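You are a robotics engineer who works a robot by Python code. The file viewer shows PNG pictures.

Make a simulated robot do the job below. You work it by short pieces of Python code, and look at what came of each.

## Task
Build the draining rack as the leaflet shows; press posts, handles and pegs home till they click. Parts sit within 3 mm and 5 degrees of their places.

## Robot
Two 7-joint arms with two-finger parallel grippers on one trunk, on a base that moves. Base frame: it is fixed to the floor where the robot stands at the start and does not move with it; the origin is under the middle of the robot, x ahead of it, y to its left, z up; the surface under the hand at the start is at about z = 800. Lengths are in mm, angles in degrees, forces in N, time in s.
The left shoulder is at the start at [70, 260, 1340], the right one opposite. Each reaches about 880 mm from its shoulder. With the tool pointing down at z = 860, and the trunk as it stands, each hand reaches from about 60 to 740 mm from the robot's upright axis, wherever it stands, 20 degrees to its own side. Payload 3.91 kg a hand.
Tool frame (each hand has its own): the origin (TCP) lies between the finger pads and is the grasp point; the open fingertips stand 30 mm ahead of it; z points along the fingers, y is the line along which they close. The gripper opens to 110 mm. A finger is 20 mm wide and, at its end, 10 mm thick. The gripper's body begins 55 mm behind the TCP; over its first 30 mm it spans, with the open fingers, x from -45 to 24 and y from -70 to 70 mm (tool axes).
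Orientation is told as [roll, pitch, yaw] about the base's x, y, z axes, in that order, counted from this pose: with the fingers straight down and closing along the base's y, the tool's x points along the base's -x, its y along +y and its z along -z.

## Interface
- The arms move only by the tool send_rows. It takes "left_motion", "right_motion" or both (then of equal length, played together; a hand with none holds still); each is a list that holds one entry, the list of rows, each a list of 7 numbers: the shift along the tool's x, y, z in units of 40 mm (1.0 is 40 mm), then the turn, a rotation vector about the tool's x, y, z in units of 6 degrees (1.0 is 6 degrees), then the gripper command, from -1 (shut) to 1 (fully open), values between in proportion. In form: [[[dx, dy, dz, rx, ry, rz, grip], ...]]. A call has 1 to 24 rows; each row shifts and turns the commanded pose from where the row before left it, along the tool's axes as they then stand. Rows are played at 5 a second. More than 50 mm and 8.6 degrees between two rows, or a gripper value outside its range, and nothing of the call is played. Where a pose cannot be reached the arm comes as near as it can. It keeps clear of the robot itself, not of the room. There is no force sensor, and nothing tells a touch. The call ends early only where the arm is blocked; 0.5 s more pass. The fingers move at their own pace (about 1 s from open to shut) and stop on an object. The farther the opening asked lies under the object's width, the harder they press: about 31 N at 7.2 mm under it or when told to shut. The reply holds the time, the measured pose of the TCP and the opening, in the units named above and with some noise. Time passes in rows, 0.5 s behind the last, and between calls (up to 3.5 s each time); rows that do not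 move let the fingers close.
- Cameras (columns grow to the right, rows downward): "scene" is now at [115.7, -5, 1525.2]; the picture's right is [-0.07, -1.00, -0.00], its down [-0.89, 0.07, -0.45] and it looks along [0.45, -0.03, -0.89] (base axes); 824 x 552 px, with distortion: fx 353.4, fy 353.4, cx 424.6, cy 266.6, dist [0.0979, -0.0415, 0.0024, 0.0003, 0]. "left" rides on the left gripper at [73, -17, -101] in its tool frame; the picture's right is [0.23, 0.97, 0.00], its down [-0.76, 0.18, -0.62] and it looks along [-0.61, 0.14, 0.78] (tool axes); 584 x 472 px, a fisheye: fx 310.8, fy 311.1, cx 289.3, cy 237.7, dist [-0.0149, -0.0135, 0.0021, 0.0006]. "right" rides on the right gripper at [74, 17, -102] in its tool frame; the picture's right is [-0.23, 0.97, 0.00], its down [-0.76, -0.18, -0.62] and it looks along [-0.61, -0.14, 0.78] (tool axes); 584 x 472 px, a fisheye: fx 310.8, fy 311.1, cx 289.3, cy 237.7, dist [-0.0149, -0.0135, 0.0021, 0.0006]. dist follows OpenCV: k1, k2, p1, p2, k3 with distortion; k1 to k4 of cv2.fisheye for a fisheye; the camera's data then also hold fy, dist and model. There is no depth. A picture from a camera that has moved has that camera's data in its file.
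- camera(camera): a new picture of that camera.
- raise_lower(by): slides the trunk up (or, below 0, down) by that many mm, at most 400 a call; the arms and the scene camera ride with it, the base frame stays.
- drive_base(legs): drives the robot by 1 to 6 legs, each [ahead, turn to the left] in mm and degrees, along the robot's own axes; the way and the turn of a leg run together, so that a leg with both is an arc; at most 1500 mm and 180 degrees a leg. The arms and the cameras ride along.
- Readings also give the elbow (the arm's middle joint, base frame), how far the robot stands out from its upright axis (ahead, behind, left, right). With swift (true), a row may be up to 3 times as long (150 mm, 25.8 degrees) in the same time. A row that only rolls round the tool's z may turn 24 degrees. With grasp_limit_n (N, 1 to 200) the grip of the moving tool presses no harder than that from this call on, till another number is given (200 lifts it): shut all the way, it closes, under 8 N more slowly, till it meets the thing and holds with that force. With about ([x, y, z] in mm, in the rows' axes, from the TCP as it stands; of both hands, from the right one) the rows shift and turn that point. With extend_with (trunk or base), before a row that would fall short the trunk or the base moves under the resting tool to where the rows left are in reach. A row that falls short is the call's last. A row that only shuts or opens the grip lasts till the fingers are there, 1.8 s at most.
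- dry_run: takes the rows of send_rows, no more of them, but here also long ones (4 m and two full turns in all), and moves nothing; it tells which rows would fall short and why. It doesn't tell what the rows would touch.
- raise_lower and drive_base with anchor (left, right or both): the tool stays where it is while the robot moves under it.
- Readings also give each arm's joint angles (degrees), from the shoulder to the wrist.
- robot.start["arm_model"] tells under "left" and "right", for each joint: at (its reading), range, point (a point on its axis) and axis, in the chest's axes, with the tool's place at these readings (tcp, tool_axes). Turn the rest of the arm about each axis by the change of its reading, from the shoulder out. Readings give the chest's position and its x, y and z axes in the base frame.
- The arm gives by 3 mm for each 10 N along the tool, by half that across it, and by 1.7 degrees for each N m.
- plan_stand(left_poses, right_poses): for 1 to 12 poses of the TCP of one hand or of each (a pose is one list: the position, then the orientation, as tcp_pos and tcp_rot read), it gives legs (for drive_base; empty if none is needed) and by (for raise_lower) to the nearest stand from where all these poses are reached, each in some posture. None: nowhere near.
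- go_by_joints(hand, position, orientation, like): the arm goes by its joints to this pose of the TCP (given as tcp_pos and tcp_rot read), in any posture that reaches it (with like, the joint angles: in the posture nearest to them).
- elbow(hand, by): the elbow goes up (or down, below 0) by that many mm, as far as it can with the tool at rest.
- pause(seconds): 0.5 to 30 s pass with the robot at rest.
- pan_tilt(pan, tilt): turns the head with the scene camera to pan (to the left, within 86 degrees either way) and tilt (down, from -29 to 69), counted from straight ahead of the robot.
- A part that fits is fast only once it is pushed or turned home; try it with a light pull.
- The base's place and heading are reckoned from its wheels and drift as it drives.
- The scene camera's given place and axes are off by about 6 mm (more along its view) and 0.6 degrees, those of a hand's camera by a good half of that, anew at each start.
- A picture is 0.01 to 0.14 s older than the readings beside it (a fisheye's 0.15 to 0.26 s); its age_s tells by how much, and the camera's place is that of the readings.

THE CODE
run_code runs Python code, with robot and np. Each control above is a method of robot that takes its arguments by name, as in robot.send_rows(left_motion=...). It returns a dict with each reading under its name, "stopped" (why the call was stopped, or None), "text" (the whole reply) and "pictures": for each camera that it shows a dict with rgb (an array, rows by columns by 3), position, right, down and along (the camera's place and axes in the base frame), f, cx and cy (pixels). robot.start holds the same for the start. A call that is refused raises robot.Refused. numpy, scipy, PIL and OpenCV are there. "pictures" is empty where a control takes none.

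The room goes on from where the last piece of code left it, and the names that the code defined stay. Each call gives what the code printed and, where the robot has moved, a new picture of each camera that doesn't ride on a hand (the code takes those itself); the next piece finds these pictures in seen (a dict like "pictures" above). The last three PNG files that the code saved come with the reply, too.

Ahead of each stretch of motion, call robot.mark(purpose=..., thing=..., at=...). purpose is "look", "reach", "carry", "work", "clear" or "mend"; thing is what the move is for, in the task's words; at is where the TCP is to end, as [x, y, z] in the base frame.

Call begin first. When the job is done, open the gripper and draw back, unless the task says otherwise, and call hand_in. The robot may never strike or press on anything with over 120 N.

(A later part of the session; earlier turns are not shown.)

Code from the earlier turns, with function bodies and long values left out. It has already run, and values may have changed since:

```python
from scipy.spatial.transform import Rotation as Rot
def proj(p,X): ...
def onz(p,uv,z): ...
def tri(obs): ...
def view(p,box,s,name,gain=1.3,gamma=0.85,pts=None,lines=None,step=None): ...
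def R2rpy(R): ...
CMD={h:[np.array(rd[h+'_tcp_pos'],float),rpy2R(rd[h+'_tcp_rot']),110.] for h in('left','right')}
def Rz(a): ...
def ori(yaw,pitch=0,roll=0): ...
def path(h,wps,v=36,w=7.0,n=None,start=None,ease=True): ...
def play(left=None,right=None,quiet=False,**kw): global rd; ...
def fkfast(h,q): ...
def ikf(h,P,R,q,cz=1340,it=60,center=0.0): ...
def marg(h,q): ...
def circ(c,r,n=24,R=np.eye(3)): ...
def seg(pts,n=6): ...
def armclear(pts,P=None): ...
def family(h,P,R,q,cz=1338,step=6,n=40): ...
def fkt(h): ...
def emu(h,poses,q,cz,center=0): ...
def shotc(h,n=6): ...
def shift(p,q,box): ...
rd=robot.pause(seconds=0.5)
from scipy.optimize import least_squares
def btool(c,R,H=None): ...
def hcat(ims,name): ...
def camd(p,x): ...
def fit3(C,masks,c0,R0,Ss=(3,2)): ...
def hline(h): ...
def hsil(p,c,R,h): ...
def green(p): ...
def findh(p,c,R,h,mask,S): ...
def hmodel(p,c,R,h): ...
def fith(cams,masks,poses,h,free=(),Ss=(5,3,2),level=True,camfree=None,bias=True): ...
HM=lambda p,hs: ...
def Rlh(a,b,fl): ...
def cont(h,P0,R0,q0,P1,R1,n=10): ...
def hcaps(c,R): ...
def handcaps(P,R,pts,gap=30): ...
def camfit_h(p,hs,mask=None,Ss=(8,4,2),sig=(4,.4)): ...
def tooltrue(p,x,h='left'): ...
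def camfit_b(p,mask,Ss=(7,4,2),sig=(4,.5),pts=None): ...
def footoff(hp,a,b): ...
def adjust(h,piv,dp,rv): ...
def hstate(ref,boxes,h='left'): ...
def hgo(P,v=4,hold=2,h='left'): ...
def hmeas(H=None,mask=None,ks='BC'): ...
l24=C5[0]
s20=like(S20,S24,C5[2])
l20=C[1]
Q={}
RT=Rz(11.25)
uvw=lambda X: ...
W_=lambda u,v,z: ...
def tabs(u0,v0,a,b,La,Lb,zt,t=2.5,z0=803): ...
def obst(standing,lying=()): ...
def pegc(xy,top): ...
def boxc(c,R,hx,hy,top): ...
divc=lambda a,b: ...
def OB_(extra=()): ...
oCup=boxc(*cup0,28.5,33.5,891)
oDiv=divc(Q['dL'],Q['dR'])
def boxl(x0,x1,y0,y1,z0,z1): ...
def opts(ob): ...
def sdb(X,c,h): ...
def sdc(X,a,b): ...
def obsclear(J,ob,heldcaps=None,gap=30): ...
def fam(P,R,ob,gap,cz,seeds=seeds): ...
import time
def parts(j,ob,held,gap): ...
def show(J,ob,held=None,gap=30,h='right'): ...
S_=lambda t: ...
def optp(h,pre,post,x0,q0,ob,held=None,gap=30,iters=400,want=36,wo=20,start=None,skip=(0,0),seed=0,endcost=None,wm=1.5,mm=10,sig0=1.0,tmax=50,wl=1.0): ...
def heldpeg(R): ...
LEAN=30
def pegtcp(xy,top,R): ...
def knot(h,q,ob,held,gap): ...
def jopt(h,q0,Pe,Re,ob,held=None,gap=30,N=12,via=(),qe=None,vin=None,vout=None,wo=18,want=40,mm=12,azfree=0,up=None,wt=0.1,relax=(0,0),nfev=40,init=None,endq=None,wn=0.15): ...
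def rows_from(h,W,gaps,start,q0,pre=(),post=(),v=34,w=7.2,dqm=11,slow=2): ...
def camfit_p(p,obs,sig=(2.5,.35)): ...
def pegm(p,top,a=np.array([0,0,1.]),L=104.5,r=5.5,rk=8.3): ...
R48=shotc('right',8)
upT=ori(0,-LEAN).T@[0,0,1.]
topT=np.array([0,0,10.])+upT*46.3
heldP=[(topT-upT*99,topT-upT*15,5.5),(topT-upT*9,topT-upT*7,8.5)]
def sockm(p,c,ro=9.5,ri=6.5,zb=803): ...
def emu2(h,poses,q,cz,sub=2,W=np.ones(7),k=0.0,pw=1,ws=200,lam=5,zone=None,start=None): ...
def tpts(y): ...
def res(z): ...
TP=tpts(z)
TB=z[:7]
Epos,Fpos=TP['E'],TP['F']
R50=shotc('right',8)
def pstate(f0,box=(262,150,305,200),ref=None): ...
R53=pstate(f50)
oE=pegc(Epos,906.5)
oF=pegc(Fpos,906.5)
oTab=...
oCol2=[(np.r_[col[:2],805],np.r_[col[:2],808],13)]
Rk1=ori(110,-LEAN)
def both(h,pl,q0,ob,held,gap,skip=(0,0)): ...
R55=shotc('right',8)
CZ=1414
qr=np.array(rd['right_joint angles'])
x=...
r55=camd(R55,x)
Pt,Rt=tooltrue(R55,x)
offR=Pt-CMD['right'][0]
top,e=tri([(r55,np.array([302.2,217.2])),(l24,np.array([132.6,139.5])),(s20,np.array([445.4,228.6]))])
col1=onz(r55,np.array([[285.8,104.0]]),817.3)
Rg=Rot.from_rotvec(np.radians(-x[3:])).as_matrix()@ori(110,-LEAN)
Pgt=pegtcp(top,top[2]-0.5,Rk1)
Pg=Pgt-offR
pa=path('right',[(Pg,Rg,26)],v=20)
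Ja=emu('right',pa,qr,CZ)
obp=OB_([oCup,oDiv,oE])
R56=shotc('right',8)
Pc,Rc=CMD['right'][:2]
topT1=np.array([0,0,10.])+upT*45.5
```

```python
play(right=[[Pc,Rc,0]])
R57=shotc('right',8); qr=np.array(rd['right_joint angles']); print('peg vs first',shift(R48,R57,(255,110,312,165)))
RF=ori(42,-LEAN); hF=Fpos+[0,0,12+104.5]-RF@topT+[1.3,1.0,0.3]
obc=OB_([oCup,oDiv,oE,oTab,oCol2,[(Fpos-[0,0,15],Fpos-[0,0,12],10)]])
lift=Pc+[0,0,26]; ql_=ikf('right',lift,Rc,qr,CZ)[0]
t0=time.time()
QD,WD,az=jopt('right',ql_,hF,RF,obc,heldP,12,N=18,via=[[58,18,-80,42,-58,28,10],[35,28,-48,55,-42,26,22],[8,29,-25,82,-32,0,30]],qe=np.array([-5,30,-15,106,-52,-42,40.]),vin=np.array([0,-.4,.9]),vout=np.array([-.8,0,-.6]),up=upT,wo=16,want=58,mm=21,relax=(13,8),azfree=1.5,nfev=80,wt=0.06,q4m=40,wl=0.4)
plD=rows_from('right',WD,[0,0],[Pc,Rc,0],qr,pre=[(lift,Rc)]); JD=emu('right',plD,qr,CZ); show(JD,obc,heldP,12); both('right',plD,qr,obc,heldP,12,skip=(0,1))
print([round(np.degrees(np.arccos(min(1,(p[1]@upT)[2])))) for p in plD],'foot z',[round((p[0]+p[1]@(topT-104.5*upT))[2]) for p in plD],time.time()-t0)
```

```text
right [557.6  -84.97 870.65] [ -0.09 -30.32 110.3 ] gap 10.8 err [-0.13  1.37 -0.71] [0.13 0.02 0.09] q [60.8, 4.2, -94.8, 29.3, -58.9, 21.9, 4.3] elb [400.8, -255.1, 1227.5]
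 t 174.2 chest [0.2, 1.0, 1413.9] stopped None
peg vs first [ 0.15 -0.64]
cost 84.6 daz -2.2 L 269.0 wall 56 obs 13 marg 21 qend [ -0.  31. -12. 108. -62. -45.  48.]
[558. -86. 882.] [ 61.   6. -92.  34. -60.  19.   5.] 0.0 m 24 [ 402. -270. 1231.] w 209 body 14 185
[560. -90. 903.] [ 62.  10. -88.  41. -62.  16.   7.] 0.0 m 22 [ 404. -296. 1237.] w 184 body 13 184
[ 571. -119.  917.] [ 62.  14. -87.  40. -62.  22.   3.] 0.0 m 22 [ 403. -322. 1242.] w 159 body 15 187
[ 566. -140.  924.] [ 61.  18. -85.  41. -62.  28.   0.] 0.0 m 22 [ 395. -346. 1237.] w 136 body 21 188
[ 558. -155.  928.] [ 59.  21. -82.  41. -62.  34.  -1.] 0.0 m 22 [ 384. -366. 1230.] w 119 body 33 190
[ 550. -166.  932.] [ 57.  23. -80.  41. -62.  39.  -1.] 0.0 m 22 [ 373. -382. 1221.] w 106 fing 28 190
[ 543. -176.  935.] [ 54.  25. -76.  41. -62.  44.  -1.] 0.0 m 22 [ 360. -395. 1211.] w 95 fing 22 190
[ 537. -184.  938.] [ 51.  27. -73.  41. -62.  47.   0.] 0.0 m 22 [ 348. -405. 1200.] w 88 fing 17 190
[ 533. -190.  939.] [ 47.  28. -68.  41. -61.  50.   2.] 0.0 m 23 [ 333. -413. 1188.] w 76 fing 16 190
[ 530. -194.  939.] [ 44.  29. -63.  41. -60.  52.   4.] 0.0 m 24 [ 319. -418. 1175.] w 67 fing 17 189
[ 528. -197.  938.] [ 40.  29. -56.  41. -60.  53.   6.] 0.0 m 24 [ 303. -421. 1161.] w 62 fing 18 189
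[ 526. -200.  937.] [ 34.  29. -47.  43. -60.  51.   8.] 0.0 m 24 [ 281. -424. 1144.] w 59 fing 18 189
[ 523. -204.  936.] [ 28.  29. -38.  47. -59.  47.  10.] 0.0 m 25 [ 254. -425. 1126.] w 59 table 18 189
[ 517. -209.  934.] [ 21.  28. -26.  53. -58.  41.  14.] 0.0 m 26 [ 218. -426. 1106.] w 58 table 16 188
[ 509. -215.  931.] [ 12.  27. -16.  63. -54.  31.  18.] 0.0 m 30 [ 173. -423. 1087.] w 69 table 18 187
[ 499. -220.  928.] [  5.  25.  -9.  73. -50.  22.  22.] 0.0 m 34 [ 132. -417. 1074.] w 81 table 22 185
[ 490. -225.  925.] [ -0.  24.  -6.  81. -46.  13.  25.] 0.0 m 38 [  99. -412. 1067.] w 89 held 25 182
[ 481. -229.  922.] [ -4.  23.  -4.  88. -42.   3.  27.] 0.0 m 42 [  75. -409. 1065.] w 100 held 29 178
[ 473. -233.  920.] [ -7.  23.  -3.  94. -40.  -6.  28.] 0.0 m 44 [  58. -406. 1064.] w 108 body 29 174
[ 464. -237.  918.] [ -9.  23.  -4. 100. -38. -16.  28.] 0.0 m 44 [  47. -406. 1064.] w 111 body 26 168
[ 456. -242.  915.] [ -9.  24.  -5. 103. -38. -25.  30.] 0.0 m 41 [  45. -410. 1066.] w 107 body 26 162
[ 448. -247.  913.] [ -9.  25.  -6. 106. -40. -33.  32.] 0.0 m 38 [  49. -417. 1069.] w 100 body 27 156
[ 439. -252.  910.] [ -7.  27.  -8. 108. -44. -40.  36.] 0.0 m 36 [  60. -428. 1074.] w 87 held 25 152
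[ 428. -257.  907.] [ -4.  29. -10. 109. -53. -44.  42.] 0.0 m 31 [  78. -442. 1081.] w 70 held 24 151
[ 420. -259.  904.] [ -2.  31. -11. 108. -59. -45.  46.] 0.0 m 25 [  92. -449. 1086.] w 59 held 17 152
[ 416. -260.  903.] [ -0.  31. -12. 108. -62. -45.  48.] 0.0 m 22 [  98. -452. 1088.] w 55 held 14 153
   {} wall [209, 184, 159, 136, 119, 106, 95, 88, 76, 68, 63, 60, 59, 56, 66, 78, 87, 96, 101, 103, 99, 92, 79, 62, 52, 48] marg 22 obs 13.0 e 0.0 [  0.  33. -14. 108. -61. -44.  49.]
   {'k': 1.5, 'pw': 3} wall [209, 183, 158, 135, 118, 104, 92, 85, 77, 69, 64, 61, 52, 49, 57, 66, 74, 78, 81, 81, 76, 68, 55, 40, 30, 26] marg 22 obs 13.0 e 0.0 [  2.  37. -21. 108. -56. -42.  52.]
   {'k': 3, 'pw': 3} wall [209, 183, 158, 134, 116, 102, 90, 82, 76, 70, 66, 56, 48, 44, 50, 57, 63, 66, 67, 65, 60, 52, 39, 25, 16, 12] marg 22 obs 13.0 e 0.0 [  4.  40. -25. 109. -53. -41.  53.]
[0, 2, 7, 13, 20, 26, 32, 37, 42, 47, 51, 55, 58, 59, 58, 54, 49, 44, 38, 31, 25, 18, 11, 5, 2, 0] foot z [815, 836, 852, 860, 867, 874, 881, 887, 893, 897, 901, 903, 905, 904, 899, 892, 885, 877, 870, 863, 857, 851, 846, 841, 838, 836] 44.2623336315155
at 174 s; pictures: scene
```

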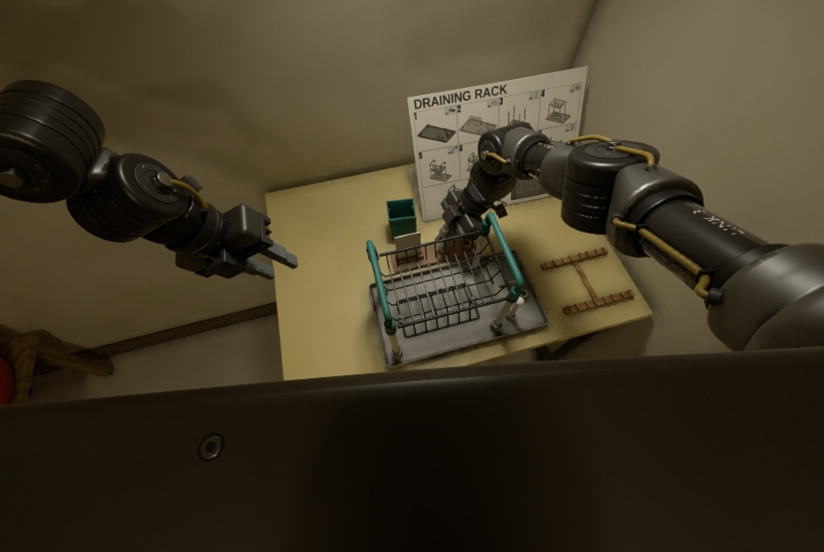

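```python
robot.mark(purpose='carry',thing='peg',at=(hF-[0,0,34]).round(1).tolist())
play(right=plD+[plD[-1]]*2)
qa=np.array(rd['right_joint angles']); print('pred',JD[-1][3].round(0),'wall',armclear(fkfast('right',qa)[2]+[0,0,CZ]),'fk-cmd',fkt('right')-CMD['right'][0])
R58=shotc('right',8); Pc,Rc=CMD['right'][:2]
TL=lambda p:[proj(p,seg([TP[a],TP[b]])) for a,b in(('nr','nl'),('fr','fl'),('ln','lf'),('rn','rf'))]
view(R58,(100,20,500,300),3.6,'a.png',lines=pegm(R58,Pc+Rc@topT,Rc@upT)+sockm(R58,Fpos,10,7.3,802)+sockm(R58,Epos,10,7.3,802)+TL(R58))
hcat([view(R58,(250,55,305,140),11,None,gain=1.6),view(R58,(370,50,470,160),8,None,gain=1.5)],'b.png')
```

```text
right [ 415.46 -260.07  901.91] [ -0.03 -29.9   39.98] gap 10.8 err [-0.74 -0.46 -0.85] [-0.08  0.07  0.14] q [0.6, 33.6, -15.4, 108.1, -59.8, -44.0, 49.5] elb [103.6, -464.7, 1094.7]
 t 180.4 chest [0.2, 1.0, 1413.9] stopped None
pred [ -0.  31. -12. 108. -62. -45.  48.] wall 44.028134885839734 fk-cmd [0.01 1.1  0.36]
at 180 s; pictures: scene, a.png, b.png
```

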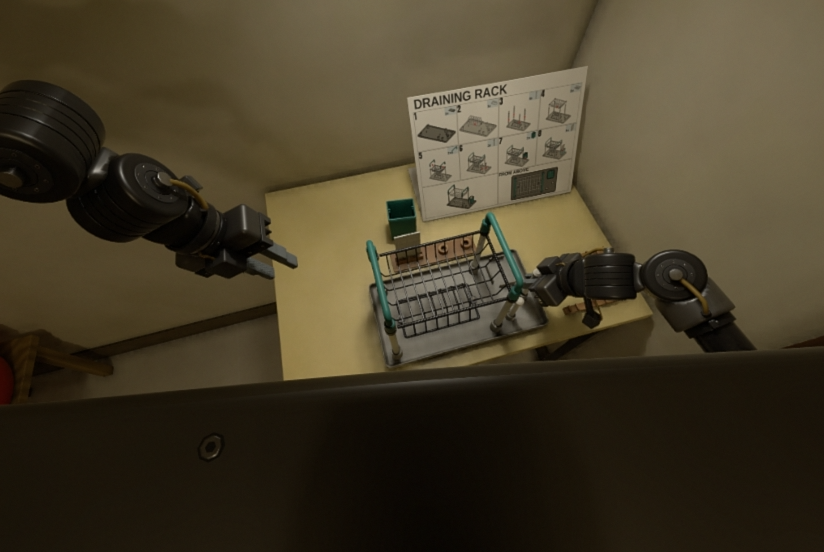

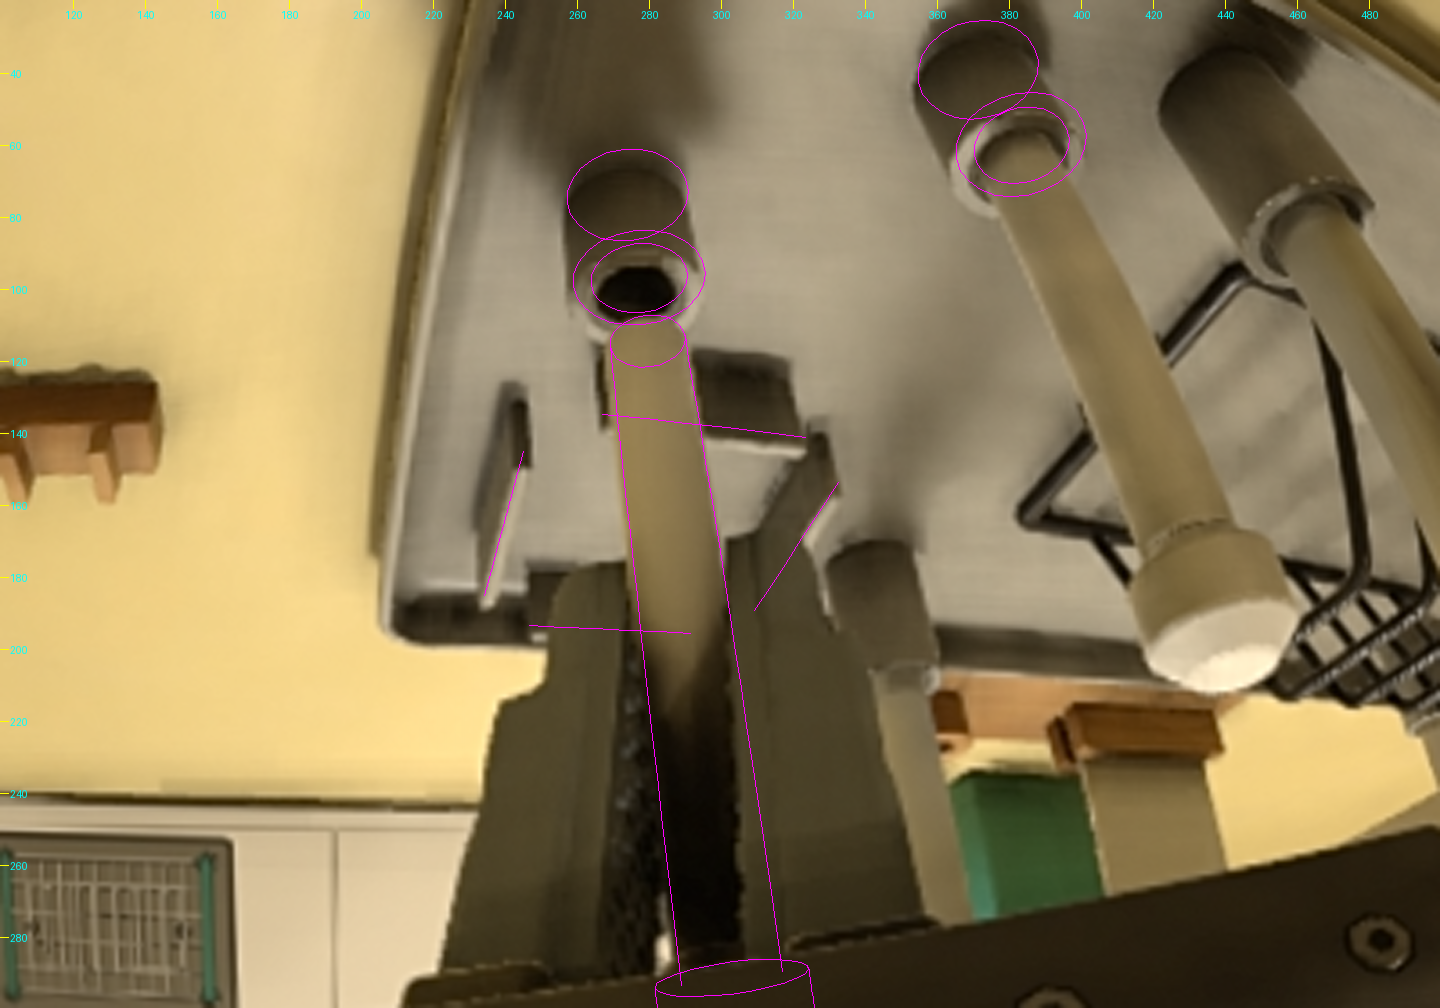

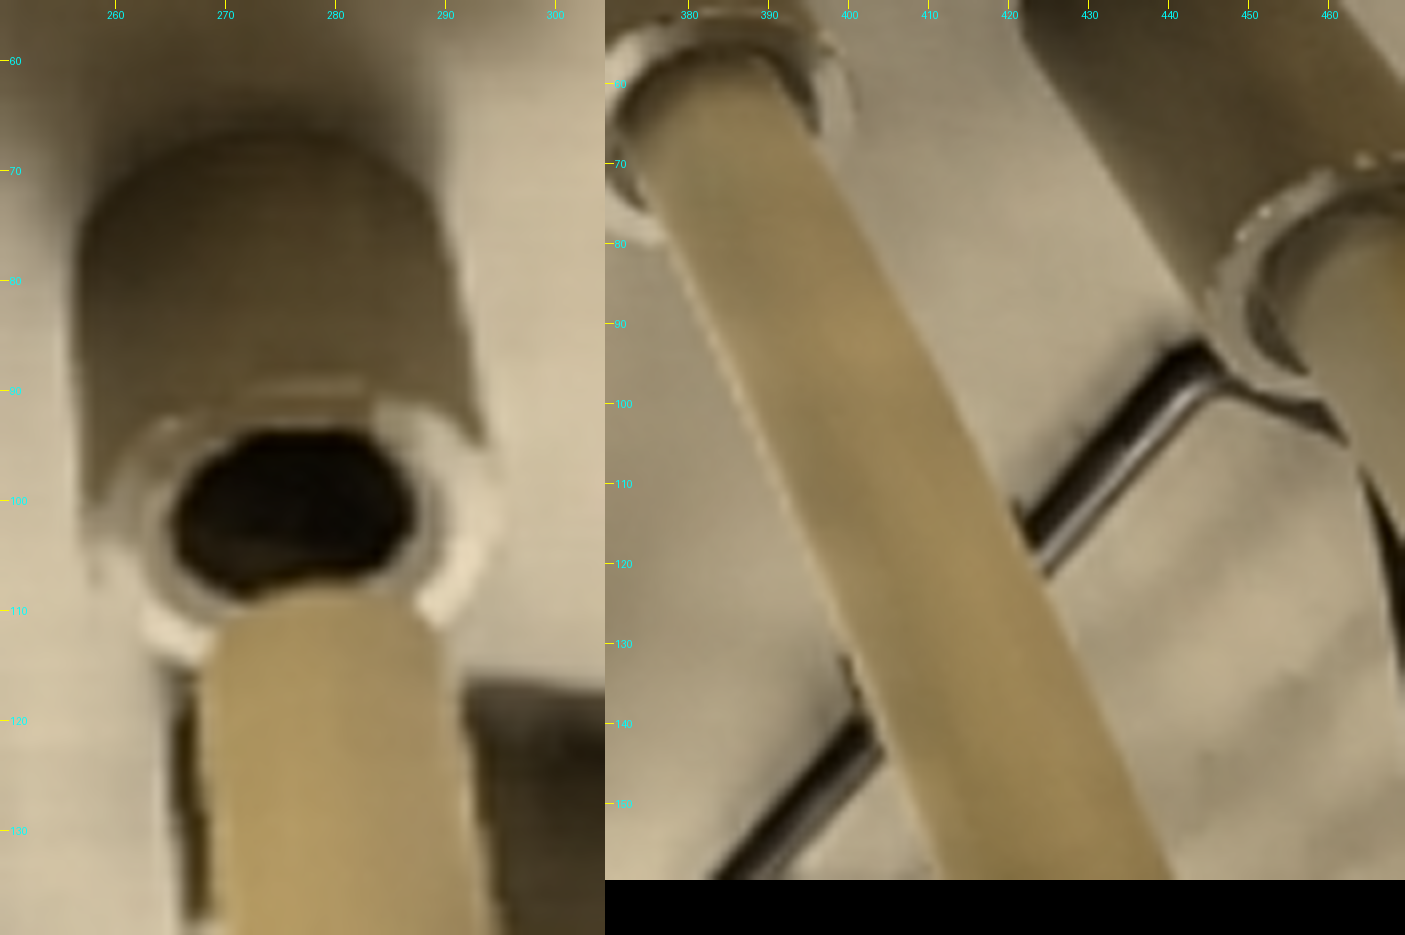

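```python
x=camfit_p(R58,[(Fpos,(276.2,102.3),.4),(Epos,(381.7,64.8),.6),(TP['kB'],(463.5,84.8),.8),(TP['nl'],(323.3,145.2),.7),(TP['rn'],(245.3,149.7),.7),(TP['rf'],(235.0,188),.8),(TP['ln'],(333,157),.8),(TP['kC'],(351.5,208),1.)]); x58=x
Pt,Rt=tooltrue(R58,x); d=Pt+Rt@(topT-104.5*upT)-Fpos; print('true-cmd',Pt-Pc,'foot-F',d)
fw=np.r_[Rc[:2,2]/np.linalg.norm(Rc[:2,2]),0]
a=Pc-np.r_[d[:2],0]+fw*0.2; f58=fkt('right')-Pc
pl=path('right',[(a-[0,0,6],Rc,0),(a-[0,0,d[2]],Rc,0)],v=5)
play(right=pl+[pl[-1]]*2); print('fk change',fkt('right')-CMD['right'][0]-f58)
R59=shotc('right',8)
hcat([view(R50,(250,65,305,140),10,None,gain=1.6),view(R59,(250,65,305,140),10,None,gain=1.6)],'a.png')
```

```text
camfit [-3.63  0.34 -1.45 -0.12 -0.16 -0.48] res [ 0.6  0.4  0.7  0.6  0.1 -2.2 -0.3 -0.2  0.  -0.8  0.1  0.3 -0.7  0.3 -2.7  1.3]
true-cmd [-2.99 -0.57 -1.31] foot-F [-1.33  0.14 10.97]
right [ 416.63 -259.25  890.79] [ -0.08 -30.09  40.09] gap 10.8 err [-1.06  0.37 -0.99] [ 0.01 -0.1   0.23] q [0.0, 32.9, -15.6, 106.0, -57.1, -43.6, 46.1] elb [99.6, -459.5, 1089.4]
 t 181.9 chest [0.1, 0.9, 1413.9] stopped None
fk change [-0.45 -0.46 -0.38]
at 182 s; pictures: scene, a.png
```

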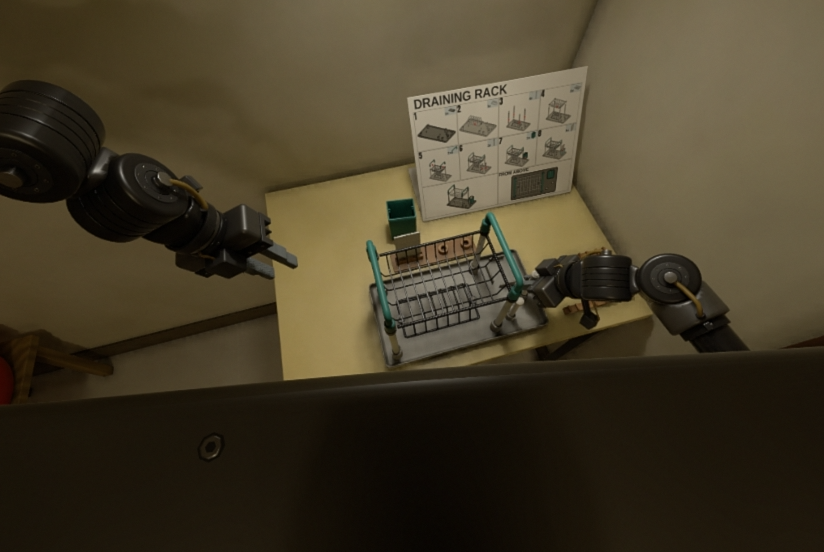

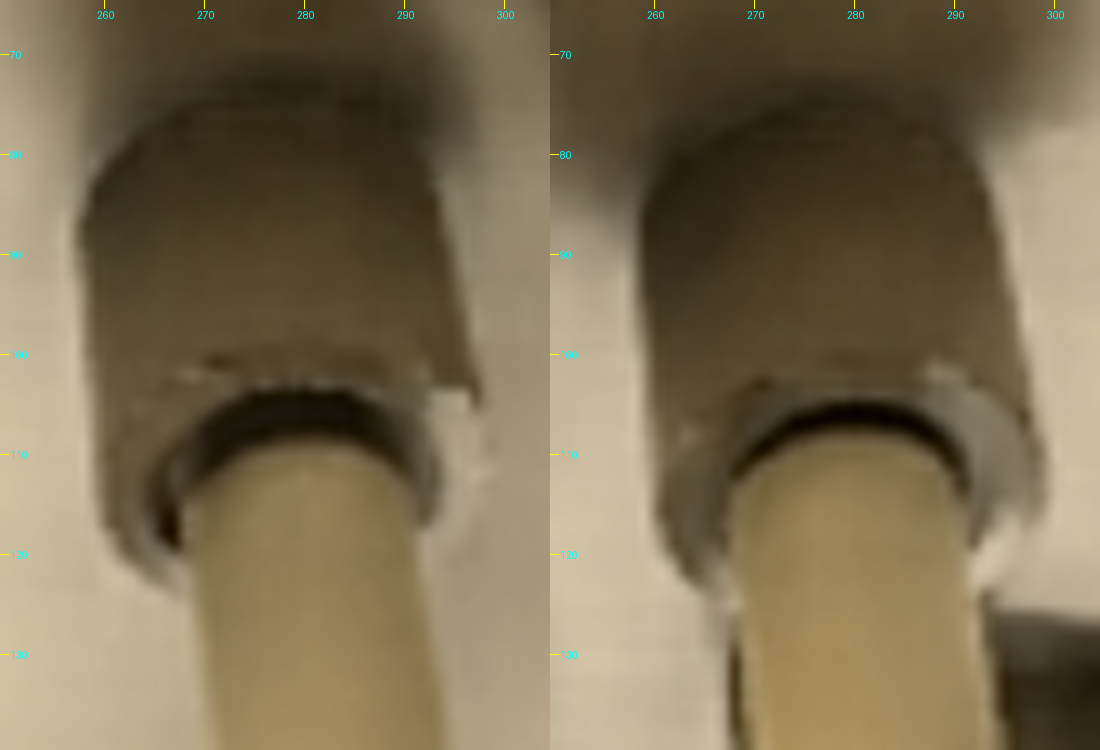

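```python
f59=fkt('right')-CMD['right'][0]; P59=CMD['right'][0].copy(); latR=fw*0.16
robot.mark(purpose='work',thing='peg',at=(P59-[0,0,22]).round(1).tolist())
hgo(P59-[0,0,12]+fw*0.2,v=4,hold=0,h='right'); g=fkt('right')-CMD['right'][0]-f59; print('give',g.round(2)); assert g[2]<2.0
pl=path('right',[(P59-[0,0,21]+fw*0.2,Rc,0),(P59-[0,0,30.3]+latR*8,Rc,0)],v=3.2,ease=False)
play(right=pl+[pl[-1]]*2,quiet=True); R60=pstate(f59); print('socket vs seated E',shift(R53,R60,(255,95,310,160)))
hcat([view(p,(240,80,320,190),7,None,gain=1.6) for p in(R53,R60)],'a.png')
```

```text
give [-0.31  0.19  0.92]
cmd z 861.5 give [ 1.07 -1.04  7.52] gap 10.8
socket vs seated E [-1.37 -1.21]
at 185 s; pictures: scene, a.png
```

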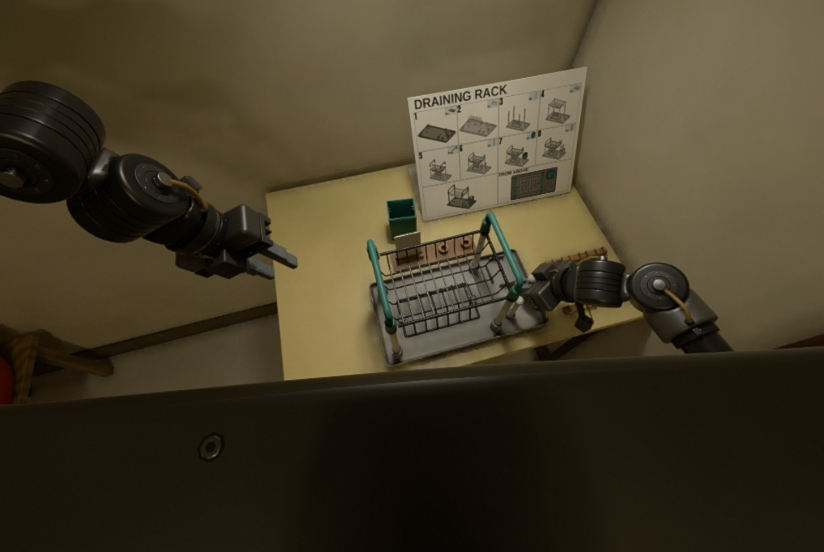

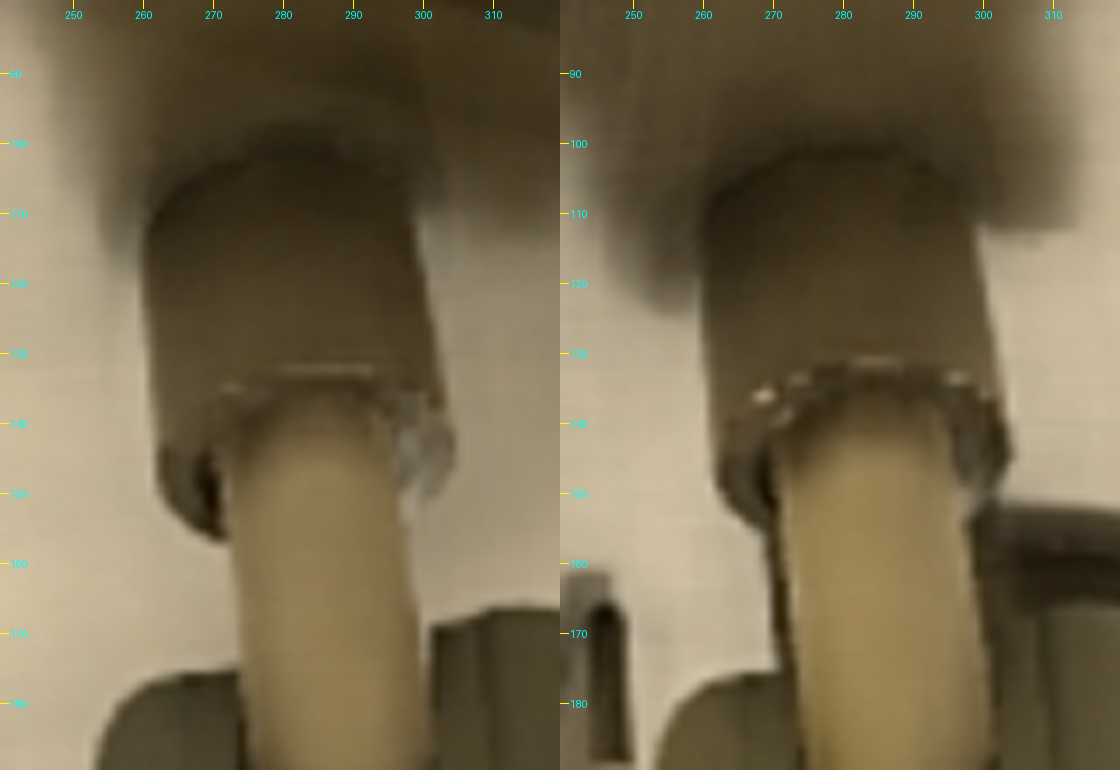

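```python
zcF=CMD['right'][0][2]+7.5
hgo(np.r_[P59[:2],zcF+3.5],v=4,hold=2,h='right'); R61=pstate(f59); print('socket shift',shift(R60,R61,(255,95,310,150)),'table',shift(R60,R61,(60,130,150,220)))
# cup model fit from picked corners
def cpts(y):
    cx,cy,yaw,hx,hy,zt=y; R=Rz(yaw); T={}
    for n,sx in(('N',-1),('F',1)):
        for m,sy in(('R',-1),('L',1)): T[n+m]=np.array([cx,cy,zt])+R@[sx*hx,sy*hy,0]; T[n+m+'b']=np.array([cx,cy,798.6])+R@[sx*hx,sy*hy,0]
    return T
CO=[(l20,dict(FL=(315.0,46.5),NL=(377,61),NR=(389,11),FLb=(321.7,87.5),NLb=(368,99.5))),(s20,dict(FL=(386.0,200.4),FR=(412.6,197.7),NR=(415.6,216.3),NL=(388.0,219.7))),(l24,dict(FL=(63.5,219),NL=(86.5,231.8),NR=(97.5,181.5))),(r55,dict(FR=(150.3,245.8),FL=(173.0,270.6),FRb=(160.0,150.0),NRb=(219.8,143.3)))]
def res(z):
    T=cpts(z[:6]); r=[]
    for i,(p,o) in enumerate(CO): x=z[6+6*i:12+6*i]; r+=[(proj(camd(p,x),T[k])[0]-uv)/.7 for k,uv in o.items()]+[x[:3]/1.0,x[3:]/.15]
    return np.concatenate(r)
s=least_squares(res,np.r_[631.5,17.5,4.5,28.5,33.5,891,np.zeros(24)],loss='soft_l1'); CU=s.x[:6]; print(CU.round(2),np.median(np.abs(s.fun)).round(2),np.abs(s.fun).max().round(1))
def cupm(p,c,R,hx,hy,H,t=2.5):
    L=[seg([(-hx+d,-hy+d,z),(hx-d,-hy+d,z),(hx-d,hy-d,z),(-hx+d,hy-d,z),(-hx+d,-hy+d,z)],8) for z,d in((0,0),(H,0),(H,t))]+[seg([(sx*hx,sy*hy,0),(sx*hx,sy*hy,H)],8) for sx in(-1,1) for sy in(-1,1)]
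    return [proj(p,l@R.T+c) for l in L]
cup0=(np.r_[CU[:2],798.6],Rz(CU[2])); CH=CU[5]-798.6
hcat([view(p,b,k,None,gain=1.3,lines=cupm(p,*cup0,CU[3],CU[4],CH)) for p,b,k in((l20,(305,0,400,110),7),(r55,(140,135,235,280),6),(s20,(378,190,425,245),12))],'a.png')
```

```text
cmd z 872.5 give [-0.94  1.29 -1.66] gap 10.8
socket shift [-0.13 -0.18] table [-0.04  0.53]
[631.47  17.13   4.27  28.3   33.24 892.59] 0.2 1.4
at 186 s; pictures: scene, a.png
```

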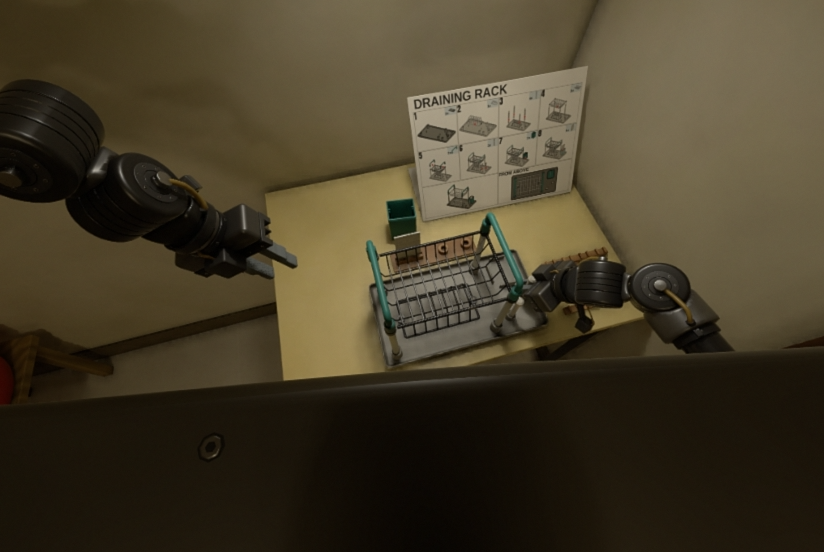

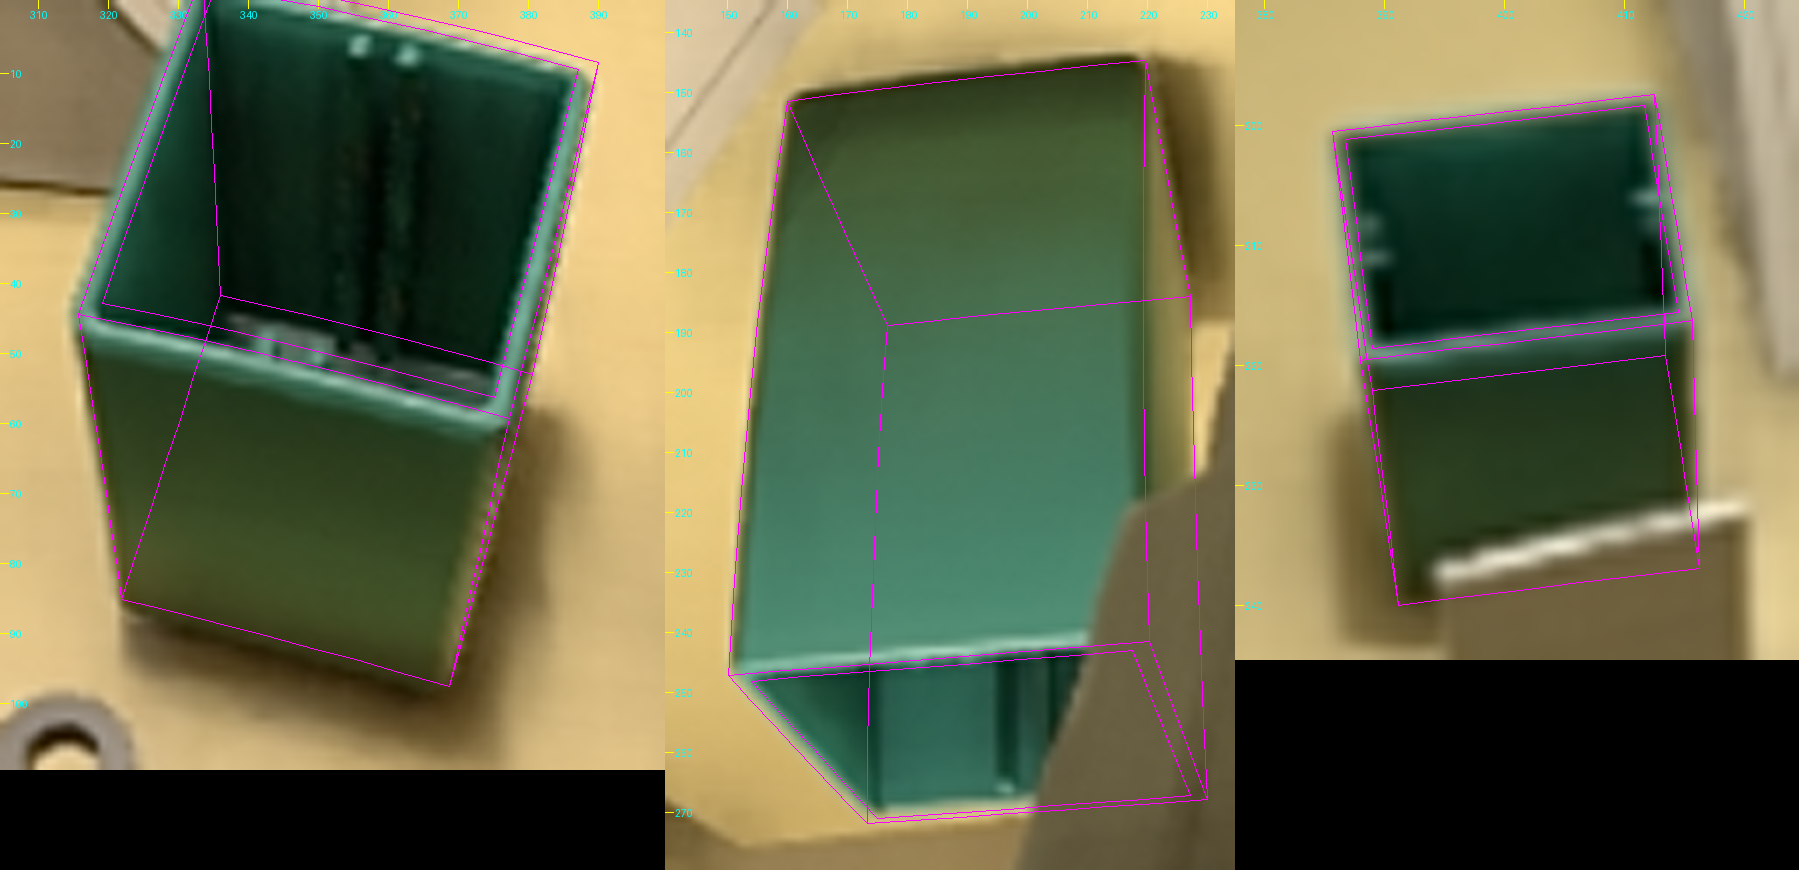

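```python
t0=time.time()
CZ=1414; qr=np.array(rd['right_joint angles']); CH=93.3; CL=19
Rs_=CMD['right'][1]; Ps=np.r_[P59[:2],zcF+0.7]
Rkc=ori(CU[2],-CL); Pkc=np.r_[CU[:2],798.6+CH-3]; hovc=Pkc-Rkc[:,2]*30+[0,0,22]
oCup=boxc(*cup0,28.3,33.3,892); ob2=OB_([oCup,oDiv,oE,oF,oTab])
ret=Ps-Rs_[:,2]*30-fw*12; q_r=ikf('right',ret,Rs_,qr,CZ)[0]; print(q_r.round(0),armclear(fkfast('right',q_r)[2]+[0,0,CZ]))
for q,pts in family('right',Pkc,Rkc,np.array([48,-9,-53,37,-33,-55,77.]),CZ,step=10,n=7): print(q.round(0),round(marg('right',q)),pts[3].round(0),{k:round(v) for k,v in parts((Pkc,Rkc,pts),OB_([oDiv]),None,86).items()})
qe=ikf('right',hovc,Rkc,np.array([48,-3,-53,52,-40,-55,85.]),CZ)[0]; print(qe.round(0))
QE,WE,az=jopt('right',q_r,hovc,Rkc,ob2,None,70,N=16,via=[[12,30,-22,95,-50,-40,60],[35,18,-38,70,-48,-42,72]],qe=qe,vout=np.array([0,0.4,-.9]),wo=24,want=50,mm=14,relax=(8,16),nfev=60,q4m=38,wl=0.4)
plE=rows_from('right',WE,[26,28,40,60,76,86,86,86],[Ps,Rs_,24],qr,pre=[(ret,Rs_)]); JE=emu('right',plE,qr,CZ)
for j,p in zip(JE,plE): show([j],ob2,None,p[2])
print(time.time()-t0)
```

```text
[ -4.  36. -13. 109. -57. -42.  47.] 36.74227942364746
[ 61. -16. -93.  20. -48. -22. 114.] 7 [ 381. -127. 1242.] {'fing': 12, 'body': 48, 'servo': 58, 'cam': 35, 'fl': 68, 'wr': 68, 'table': 39}
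[ 60. -15. -87.  22. -47. -27. 109.] 8 [ 381. -134. 1237.] {'fing': 12, 'body': 48, 'servo': 58, 'cam': 35, 'fl': 68, 'wr': 68, 'table': 39}
[ 59. -14. -81.  23. -46. -32. 104.] 9 [ 381. -142. 1231.] {'fing': 12, 'body': 48, 'servo': 58, 'cam': 35, 'fl': 68, 'wr': 68, 'table': 39}
[ 57. -12. -74.  25. -44. -37.  99.] 11 [ 379. -149. 1224.] {'fing': 12, 'body': 48, 'servo': 58, 'cam': 35, 'fl': 68, 'wr': 68, 'table': 39}
[ 55. -12. -68.  27. -42. -42.  94.] 11 [ 376. -156. 1215.] {'fing': 12, 'body': 48, 'servo': 58, 'cam': 35, 'fl': 68, 'wr': 62, 'table': 39}
[ 53. -11. -63.  29. -40. -47.  88.] 12 [ 372. -162. 1206.] {'fing': 12, 'body': 48, 'servo': 58, 'cam': 35, 'fl': 68, 'wr': 53, 'table': 39}
[ 51. -10. -58.  32. -37. -51.  82.] 13 [ 366. -166. 1196.] {'fing': 12, 'body': 48, 'servo': 58, 'cam': 35, 'fl': 68, 'wr': 45, 'table': 39}
[ 49. -10. -53.  34. -33. -54.  76.] 13 [ 359. -169. 1186.] {'fing': 12, 'body': 48, 'servo': 58, 'cam': 35, 'fl': 68, 'wr': 38, 'table': 39}
[ 47. -10. -49.  36. -29. -57.  69.] 13 [ 352. -170. 1176.] {'fing': 12, 'body': 48, 'servo': 58, 'cam': 35, 'fl': 68, 'wr': 32, 'table': 39}
[ 45. -11. -45.  38. -24. -60.  62.] 12 [ 344. -169. 1168.] {'fing': 12, 'body': 48, 'servo': 58, 'cam': 35, 'fl': 68, 'wr': 29, 'table': 39}
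[ 43. -11. -42.  39. -19. -62.  55.] 12 [ 336. -166. 1160.] {'fing': 12, 'body': 48, 'servo': 58, 'cam': 35, 'fl': 68, 'wr': 27, 'table': 39}
[ 41. -12. -39.  40. -13. -63.  48.] 11 [ 328. -162. 1154.] {'fing': 12, 'body': 48, 'servo': 58, 'cam': 35, 'fl': 68, 'wr': 27, 'table': 39}
[ 40. -13. -36.  41.  -7. -64.  40.] 10 [ 321. -156. 1150.] {'fing': 12, 'body': 48, 'servo': 58, 'cam': 35, 'fl': 68, 'wr': 29, 'table': 39}
[ 38. -14. -34.  41.  -1. -65.  33.] 9 [ 316. -149. 1147.] {'fing': 12, 'body': 48, 'servo': 58, 'cam': 35, 'fl': 68, 'wr': 32, 'table': 39}
[ 38. -16. -31.  41.   5. -65.  26.] 7 [ 311. -141. 1146.] {'fing': 12, 'body': 48, 'servo': 58, 'cam': 35, 'fl': 68, 'wr': 31, 'table': 39}
[ 49.  -7. -49.  48. -48. -64.  88.]
cost 56.3 daz 0.0 L 473.0 wall 50 obs 10 marg 16 qend [ 44.  -7. -42.  52. -39. -70.  75.]
[ 409. -266.  877.] [ -2.  33. -15. 104. -53. -42.  42.] 0.0 m 31 [  87. -460. 1092.] w 50 fing 3 153
[ 397. -277.  895.] [ -4.  36. -14. 109. -57. -42.  47.] 0.0 m 27 [  79. -475. 1102.] w 36 fing 4 155
[ 423. -263.  901.] [ -1.  33. -14. 107. -56. -42.  49.] 0.0 m 28 [  95. -461. 1093.] w 48 fing -2 156
[ 451. -251.  907.] [  3.  31. -14. 104. -57. -42.  52.] 0.0 m 27 [ 116. -447. 1087.] w 57 fing 12 157
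[ 481. -243.  914.] [  7.  28. -13. 100. -58. -41.  55.] 0.0 m 26 [ 140. -434. 1084.] w 64 body 37 159
[ 511. -234.  921.] [ 11.  26. -14.  95. -59. -40.  57.] 0.0 m 25 [ 168. -422. 1085.] w 71 body 36 160
[ 540. -223.  927.] [ 16.  24. -14.  90. -61. -40.  59.] 0.0 m 23 [ 197. -408. 1089.] w 78 body 27 161
[ 568. -211.  932.] [ 22.  22. -15.  84. -62. -41.  60.] 0.0 m 22 [ 229. -393. 1096.] w 90 body 24 161
[ 596. -196.  938.] [ 27.  19. -17.  77. -63. -42.  61.] 0.0 m 21 [ 261. -376. 1107.] w 110 body 30 161
[ 623. -180.  943.] [ 33.  16. -19.  70. -63. -44.  61.] 0.0 m 21 [ 294. -356. 1123.] w 136 cam 40 160
[ 647. -160.  950.] [ 39.  13. -21.  61. -62. -47.  62.] 0.0 m 22 [ 326. -333. 1143.] w 164 cam 29 158
[ 663. -133.  955.] [ 43.   9. -23.  55. -60. -51.  63.] 0.0 m 24 [ 349. -304. 1161.] w 187 fing 24 156
[ 662. -102.  956.] [ 45.   5. -26.  53. -57. -57.  66.] 0.0 m 27 [ 356. -277. 1165.] w 212 fing 23 154
[655. -71. 954.] [ 44.   1. -29.  54. -54. -61.  69.] 0.0 m 24 [ 355. -255. 1163.] w 234 fing 26 153
[645. -41. 952.] [ 44.  -2. -32.  55. -50. -65.  72.] 0.0 m 21 [ 352. -233. 1161.] w 252 fing 31 151
[634. -11. 948.] [ 44.  -4. -37.  54. -45. -69.  73.] 0.0 m 19 [ 349. -212. 1161.] w 263 fing 28 151
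[626.   7. 943.] [ 44.  -6. -40.  53. -41. -70.  75.] 0.0 m 17 [ 347. -198. 1162.] w 270 fing 20 150
[622.  16. 939.] [ 44.  -7. -42.  52. -39. -70.  75.] 0.0 m 16 [ 346. -190. 1163.] w 274 fing 18 151
26.99116539955139
at 186 s; pictures: none, as the robot has not moved
```

```python
t0=time.time()
ret=Ps+fw*27+[0,0,54]; q_r=ikf('right',ret,Rs_,qr,CZ)[0]; print(q_r.round(0),armclear(fkfast('right',q_r)[2]+[0,0,CZ]))
QE,WE,az=jopt('right',q_r,hovc,Rkc,ob2,None,66,init=np.array([j[3] for j in JE])[4:],vin=np.array([.8,.1,.6]),vout=np.array([0,0.4,-.9]),wo=24,want=50,mm=14,relax=(8,16),nfev=60,q4m=38,wl=0.4)
plE=rows_from('right',WE,[32,32,32,44,60,76,86,86,86],[Ps,Rs_,32],qr,pre=[(Ps+(ret-Ps)*.5,Rs_),(ret,Rs_)]); JE=emu('right',plE,qr,CZ)
for j,p in zip(JE,plE): show([j],ob2,None,p[2])
qc=emu('right',path('right',[(Pkc,Rkc,80)],start=[hovc,Rkc,86],v=15),JE[-1][3],CZ)[-1][3]; print('pick',qc.round(0))
HC=(Rkc.T@(cup0[0]-Pkc),Rkc.T@cup0[1])
heldC=[(HC[0]+HC[1]@(a-[0,0,802]),HC[0]+HC[1]@(b-[0,0,802]),3) for a,b,r in boxc(np.zeros(3),np.eye(3),27,32,895)]+[(HC[0]+HC[1]@[x,-32,2],HC[0]+HC[1]@[x,32,2],3) for x in(-27,0,27)]
cupT=W_(TB[0],TB[1],802); Ppc,Rpc=btool(cupT,RT@Rz(90),HC); hpc=Ppc+[0,0,30]; print(Ppc,R2rpy(Rpc))
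ob3=OB_([oDiv,oE,oF,oTab,oCol2,[(np.r_[col1[:2],805],np.r_[col1[:2],808],13)]]); upC=Rkc.T@[0,0,1.]
liftc=Pkc+[0,0,20]; q_l=ikf('right',liftc,Rkc,qc,CZ)[0]
QF,WF,az=jopt('right',q_l,hpc,Rpc,ob3,heldC,66,N=16,via=[[58,3,-65,48,-55,-40,80],[70,18,-100,62,-55,-5,55]],qe=np.array([82,31,-128,92,-33,5,47.]),vin=np.array([0,-.3,.95]),vout=np.array([-.5,0,-.85]),up=upC,wt=0.15,wo=20,want=48,mm=14,relax=(12,8),nfev=60,q4m=36,wl=0.4)
plF=rows_from('right',WF,[0,0],[Pkc,Rkc,0],qc,pre=[(liftc,Rkc)]); JF=emu('right',plF,qc,CZ); show(JF,ob3,heldC,66); both('right',plF,qc,ob3,heldC,66,skip=(0,2))
print([round(np.degrees(np.arccos(min(1,(p[1]@upC)[2])))) for p in plF],time.time()-t0)
```

```text
[  6.  32. -16. 108. -67. -46.  56.] 48.72834013859989
cost 50.1 daz 0.0 L 414.0 wall 54 obs 16 marg 16 qend [ 44.  -7. -42.  52. -40. -70.  75.]
[ 422. -256.  882.] [  0.  32. -16. 104. -55. -43.  43.] 0.0 m 29 [ 102. -452. 1088.] w 55 fing 6 152
[ 431. -248.  906.] [  3.  32. -16. 106. -61. -45.  51.] 0.0 m 23 [ 119. -453. 1091.] w 50 fing 7 154
[ 451. -241.  927.] [  8.  31. -16. 107. -66. -45.  57.] 0.0 m 18 [ 144. -449. 1093.] w 49 body 25 157
[ 484. -237.  931.] [ 12.  29. -16. 102. -66. -44.  57.] 0.0 m 18 [ 167. -438. 1093.] w 55 body 30 157
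[ 516. -231.  935.] [ 16.  27. -16.  96. -66. -43.  57.] 0.0 m 18 [ 193. -425. 1095.] w 62 body 32 158
[ 548. -219.  937.] [ 21.  24. -17.  89. -66. -42.  57.] 0.0 m 18 [ 222. -409. 1100.] w 74 body 24 159
[ 578. -205.  940.] [ 26.  21. -18.  81. -66. -43.  58.] 0.0 m 18 [ 254. -390. 1108.] w 95 body 24 159
[ 606. -186.  942.] [ 32.  18. -20.  73. -66. -44.  58.] 0.0 m 18 [ 287. -367. 1122.] w 124 body 32 158
[ 632. -166.  945.] [ 38.  14. -22.  64. -65. -46.  59.] 0.0 m 19 [ 319. -342. 1140.] w 156 cam 36 157
[ 653. -140.  950.] [ 43.  10. -24.  55. -63. -49.  60.] 0.0 m 21 [ 348. -312. 1161.] w 180 cam 25 156
[ 660. -108.  954.] [ 46.   5. -26.  51. -61. -54.  63.] 0.0 m 23 [ 362. -281. 1172.] w 207 fing 23 154
[656. -75. 954.] [ 46.   1. -28.  51. -57. -60.  67.] 0.0 m 24 [ 362. -255. 1172.] w 233 fing 24 152
[646. -43. 953.] [ 45.  -2. -32.  52. -52. -65.  71.] 0.0 m 21 [ 357. -233. 1168.] w 252 fing 30 151
[634. -12. 951.] [ 45.  -5. -36.  53. -47. -69.  74.] 0.0 m 18 [ 352. -212. 1164.] w 263 fing 30 151
[625.   8. 945.] [ 44.  -6. -40.  53. -43. -70.  75.] 0.0 m 17 [ 348. -197. 1164.] w 270 fing 22 151
[622.  16. 939.] [ 44.  -7. -42.  51. -40. -70.  76.] 0.0 m 16 [ 347. -191. 1164.] w 273 fing 18 151
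pick [ 47. -10. -49.  36. -30. -57.  70.]
[ 484.74 -221.09  892.3 ] [  0.   -19.   101.25]
cost 526.5 daz 0.0 L 500.0 wall 33 obs 5 marg 17 qend [ 59.  37. -85.  84. -63.  -7.  29.]
[631.  17. 902.] [ 47.  -9. -48.  39. -32. -60.  72.] 0.0 m 14 [ 353. -176. 1176.] w 280 held 10 155
[632.  19. 916.] [ 46.  -7. -52.  46. -31. -63.  73.] 0.0 m 16 [ 351. -187. 1169.] w 275 held 9 154
[634.  28. 923.] [ 46.  -6. -60.  50. -26. -64.  74.] 0.0 m 17 [ 350. -191. 1167.] w 273 held 14 154
[636.  34. 927.] [ 47.  -5. -68.  53. -21. -63.  74.] 0.0 m 18 [ 352. -197. 1168.] w 270 held 16 155
[640.  39. 929.] [ 48.  -3. -74.  56. -18. -58.  73.] 0.0 m 20 [ 356. -211. 1170.] w 263 held 21 157
[643.  41. 931.] [ 49.  -0. -80.  59. -14. -54.  71.] 0.0 m 23 [ 361. -227. 1173.] w 255 held 20 158
[644.  40. 933.] [ 50.   2. -80.  60. -17. -48.  68.] 0.0 m 25 [ 365. -241. 1176.] w 246 wr 22 160
[645.  39. 935.] [ 51.   4. -80.  61. -20. -42.  66.] 0.0 m 27 [ 369. -253. 1181.] w 233 wr 20 163
[643.  36. 938.] [ 53.   5. -77.  61. -27. -37.  65.] 0.0 m 28 [ 375. -261. 1189.] w 224 held 25 165
[635.  28. 943.] [ 54.   6. -75.  61. -36. -32.  64.] 0.0 m 29 [ 382. -269. 1198.] w 215 held 22 167
[621.  23. 951.] [ 56.   5. -72.  60. -47. -32.  68.] 0.0 m 28 [ 389. -266. 1208.] w 216 cam 24 169
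[611.   8. 949.] [ 57.   5. -70.  57. -56. -28.  69.] 0.0 m 28 [ 395. -263. 1218.] w 218 held 22 170
[611. -14. 937.] [ 59.   5. -72.  51. -59. -22.  62.] 0.0 m 25 [ 400. -261. 1227.] w 219 held 16 171
[610. -39. 918.] [ 59.   5. -75.  46. -59. -19.  56.] 0.0 m 25 [ 401. -262. 1228.] w 218 held 0 171
[607. -64. 897.] [ 59.   6. -77.  44. -58. -17.  52.] 0.0 m 26 [ 398. -267. 1223.] w 213 held -4 171
[602. -89. 876.] [ 58.   6. -79.  41. -58. -16.  48.] 0.0 m 26 [ 395. -270. 1219.] w 211 held 3 171
[ 599. -100.  879.] [ 57.  11. -80.  48. -56. -15.  44.] 0.0 m 28 [ 391. -299. 1216.] w 183 held 6 170
[598. -97. 904.] [ 58.  14. -79.  57. -56. -16.  43.] 0.0 m 28 [ 391. -324. 1222.] w 159 held 3 170
[599. -90. 936.] [ 60.  17. -78.  64. -58. -17.  44.] 0.0 m 26 [ 394. -341. 1233.] w 142 held 19 169
[601. -98. 946.] [ 61.  19. -79.  67. -57. -18.  39.] 0.0 m 27 [ 395. -352. 1240.] w 131 held 18 168
[ 602. -129.  946.] [ 62.  21. -81.  69. -58. -18.  35.] 0.0 m 26 [ 393. -369. 1248.] w 114 body 21 168
[ 596. -161.  942.] [ 62.  24. -82.  70. -59. -17.  32.] 0.0 m 25 [ 388. -389. 1252.] w 96 body 18 168
[ 575. -184.  936.] [ 62.  28. -83.  74. -60. -15.  30.] 0.0 m 24 [ 378. -410. 1251.] w 77 body 19 169
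[ 545. -198.  932.] [ 60.  31. -83.  78. -61. -13.  29.] 0.0 m 23 [ 367. -430. 1250.] w 60 held 17 170
[ 515. -210.  930.] [ 59.  34. -83.  82. -63. -10.  29.] 0.0 m 21 [ 355. -448. 1248.] w 45 held 14 172
[ 495. -218.  925.] [ 58.  36. -83.  83. -64.  -8.  29.] 0.0 m 20 [ 347. -457. 1246.] w 37 held 11 173
[ 485. -221.  922.] [ 57.  37. -83.  84. -64.  -8.  28.] 0.0 m 20 [ 343. -462. 1244.] w 34 held 10 173
   {} wall [280, 275, 273, 270, 263, 255, 246, 233, 224, 215, 216, 218, 219, 218, 213, 211, 183, 159, 142, 131, 114, 96, 77, 60, 45, 37, 34] marg 14 obs -4.0 e 0.0 [ 58.  37. -83.  84. -64.  -7.  28.]
   {'k': 1.5, 'pw': 3} wall [280, 275, 273, 270, 263, 255, 246, 233, 225, 216, 217, 219, 220, 219, 214, 211, 184, 160, 144, 132, 115, 97, 78, 61, 46, 38, 35] marg 14 obs -4.0 e 0.0 [ 56.  37. -81.  84. -65.  -8.  28.]
   {'k': 3, 'pw': 3} wall [280, 275, 273, 270, 263, 255, 247, 234, 225, 217, 218, 221, 221, 220, 215, 212, 185, 162, 145, 133, 116, 98, 79, 62, 47, 39, 36] marg 14 obs -4.0 e 0.0 [ 56.  37. -79.  84. -66.  -9.  27.]
[0, 4, 11, 17, 21, 24, 24, 24, 21, 17, 11, 6, 3, 2, 3, 5, 3, 4, 6, 10, 12, 12, 10, 7, 4, 1, 0] 76.98460412025452
at 186 s; pictures: none, as the robot has not moved
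```

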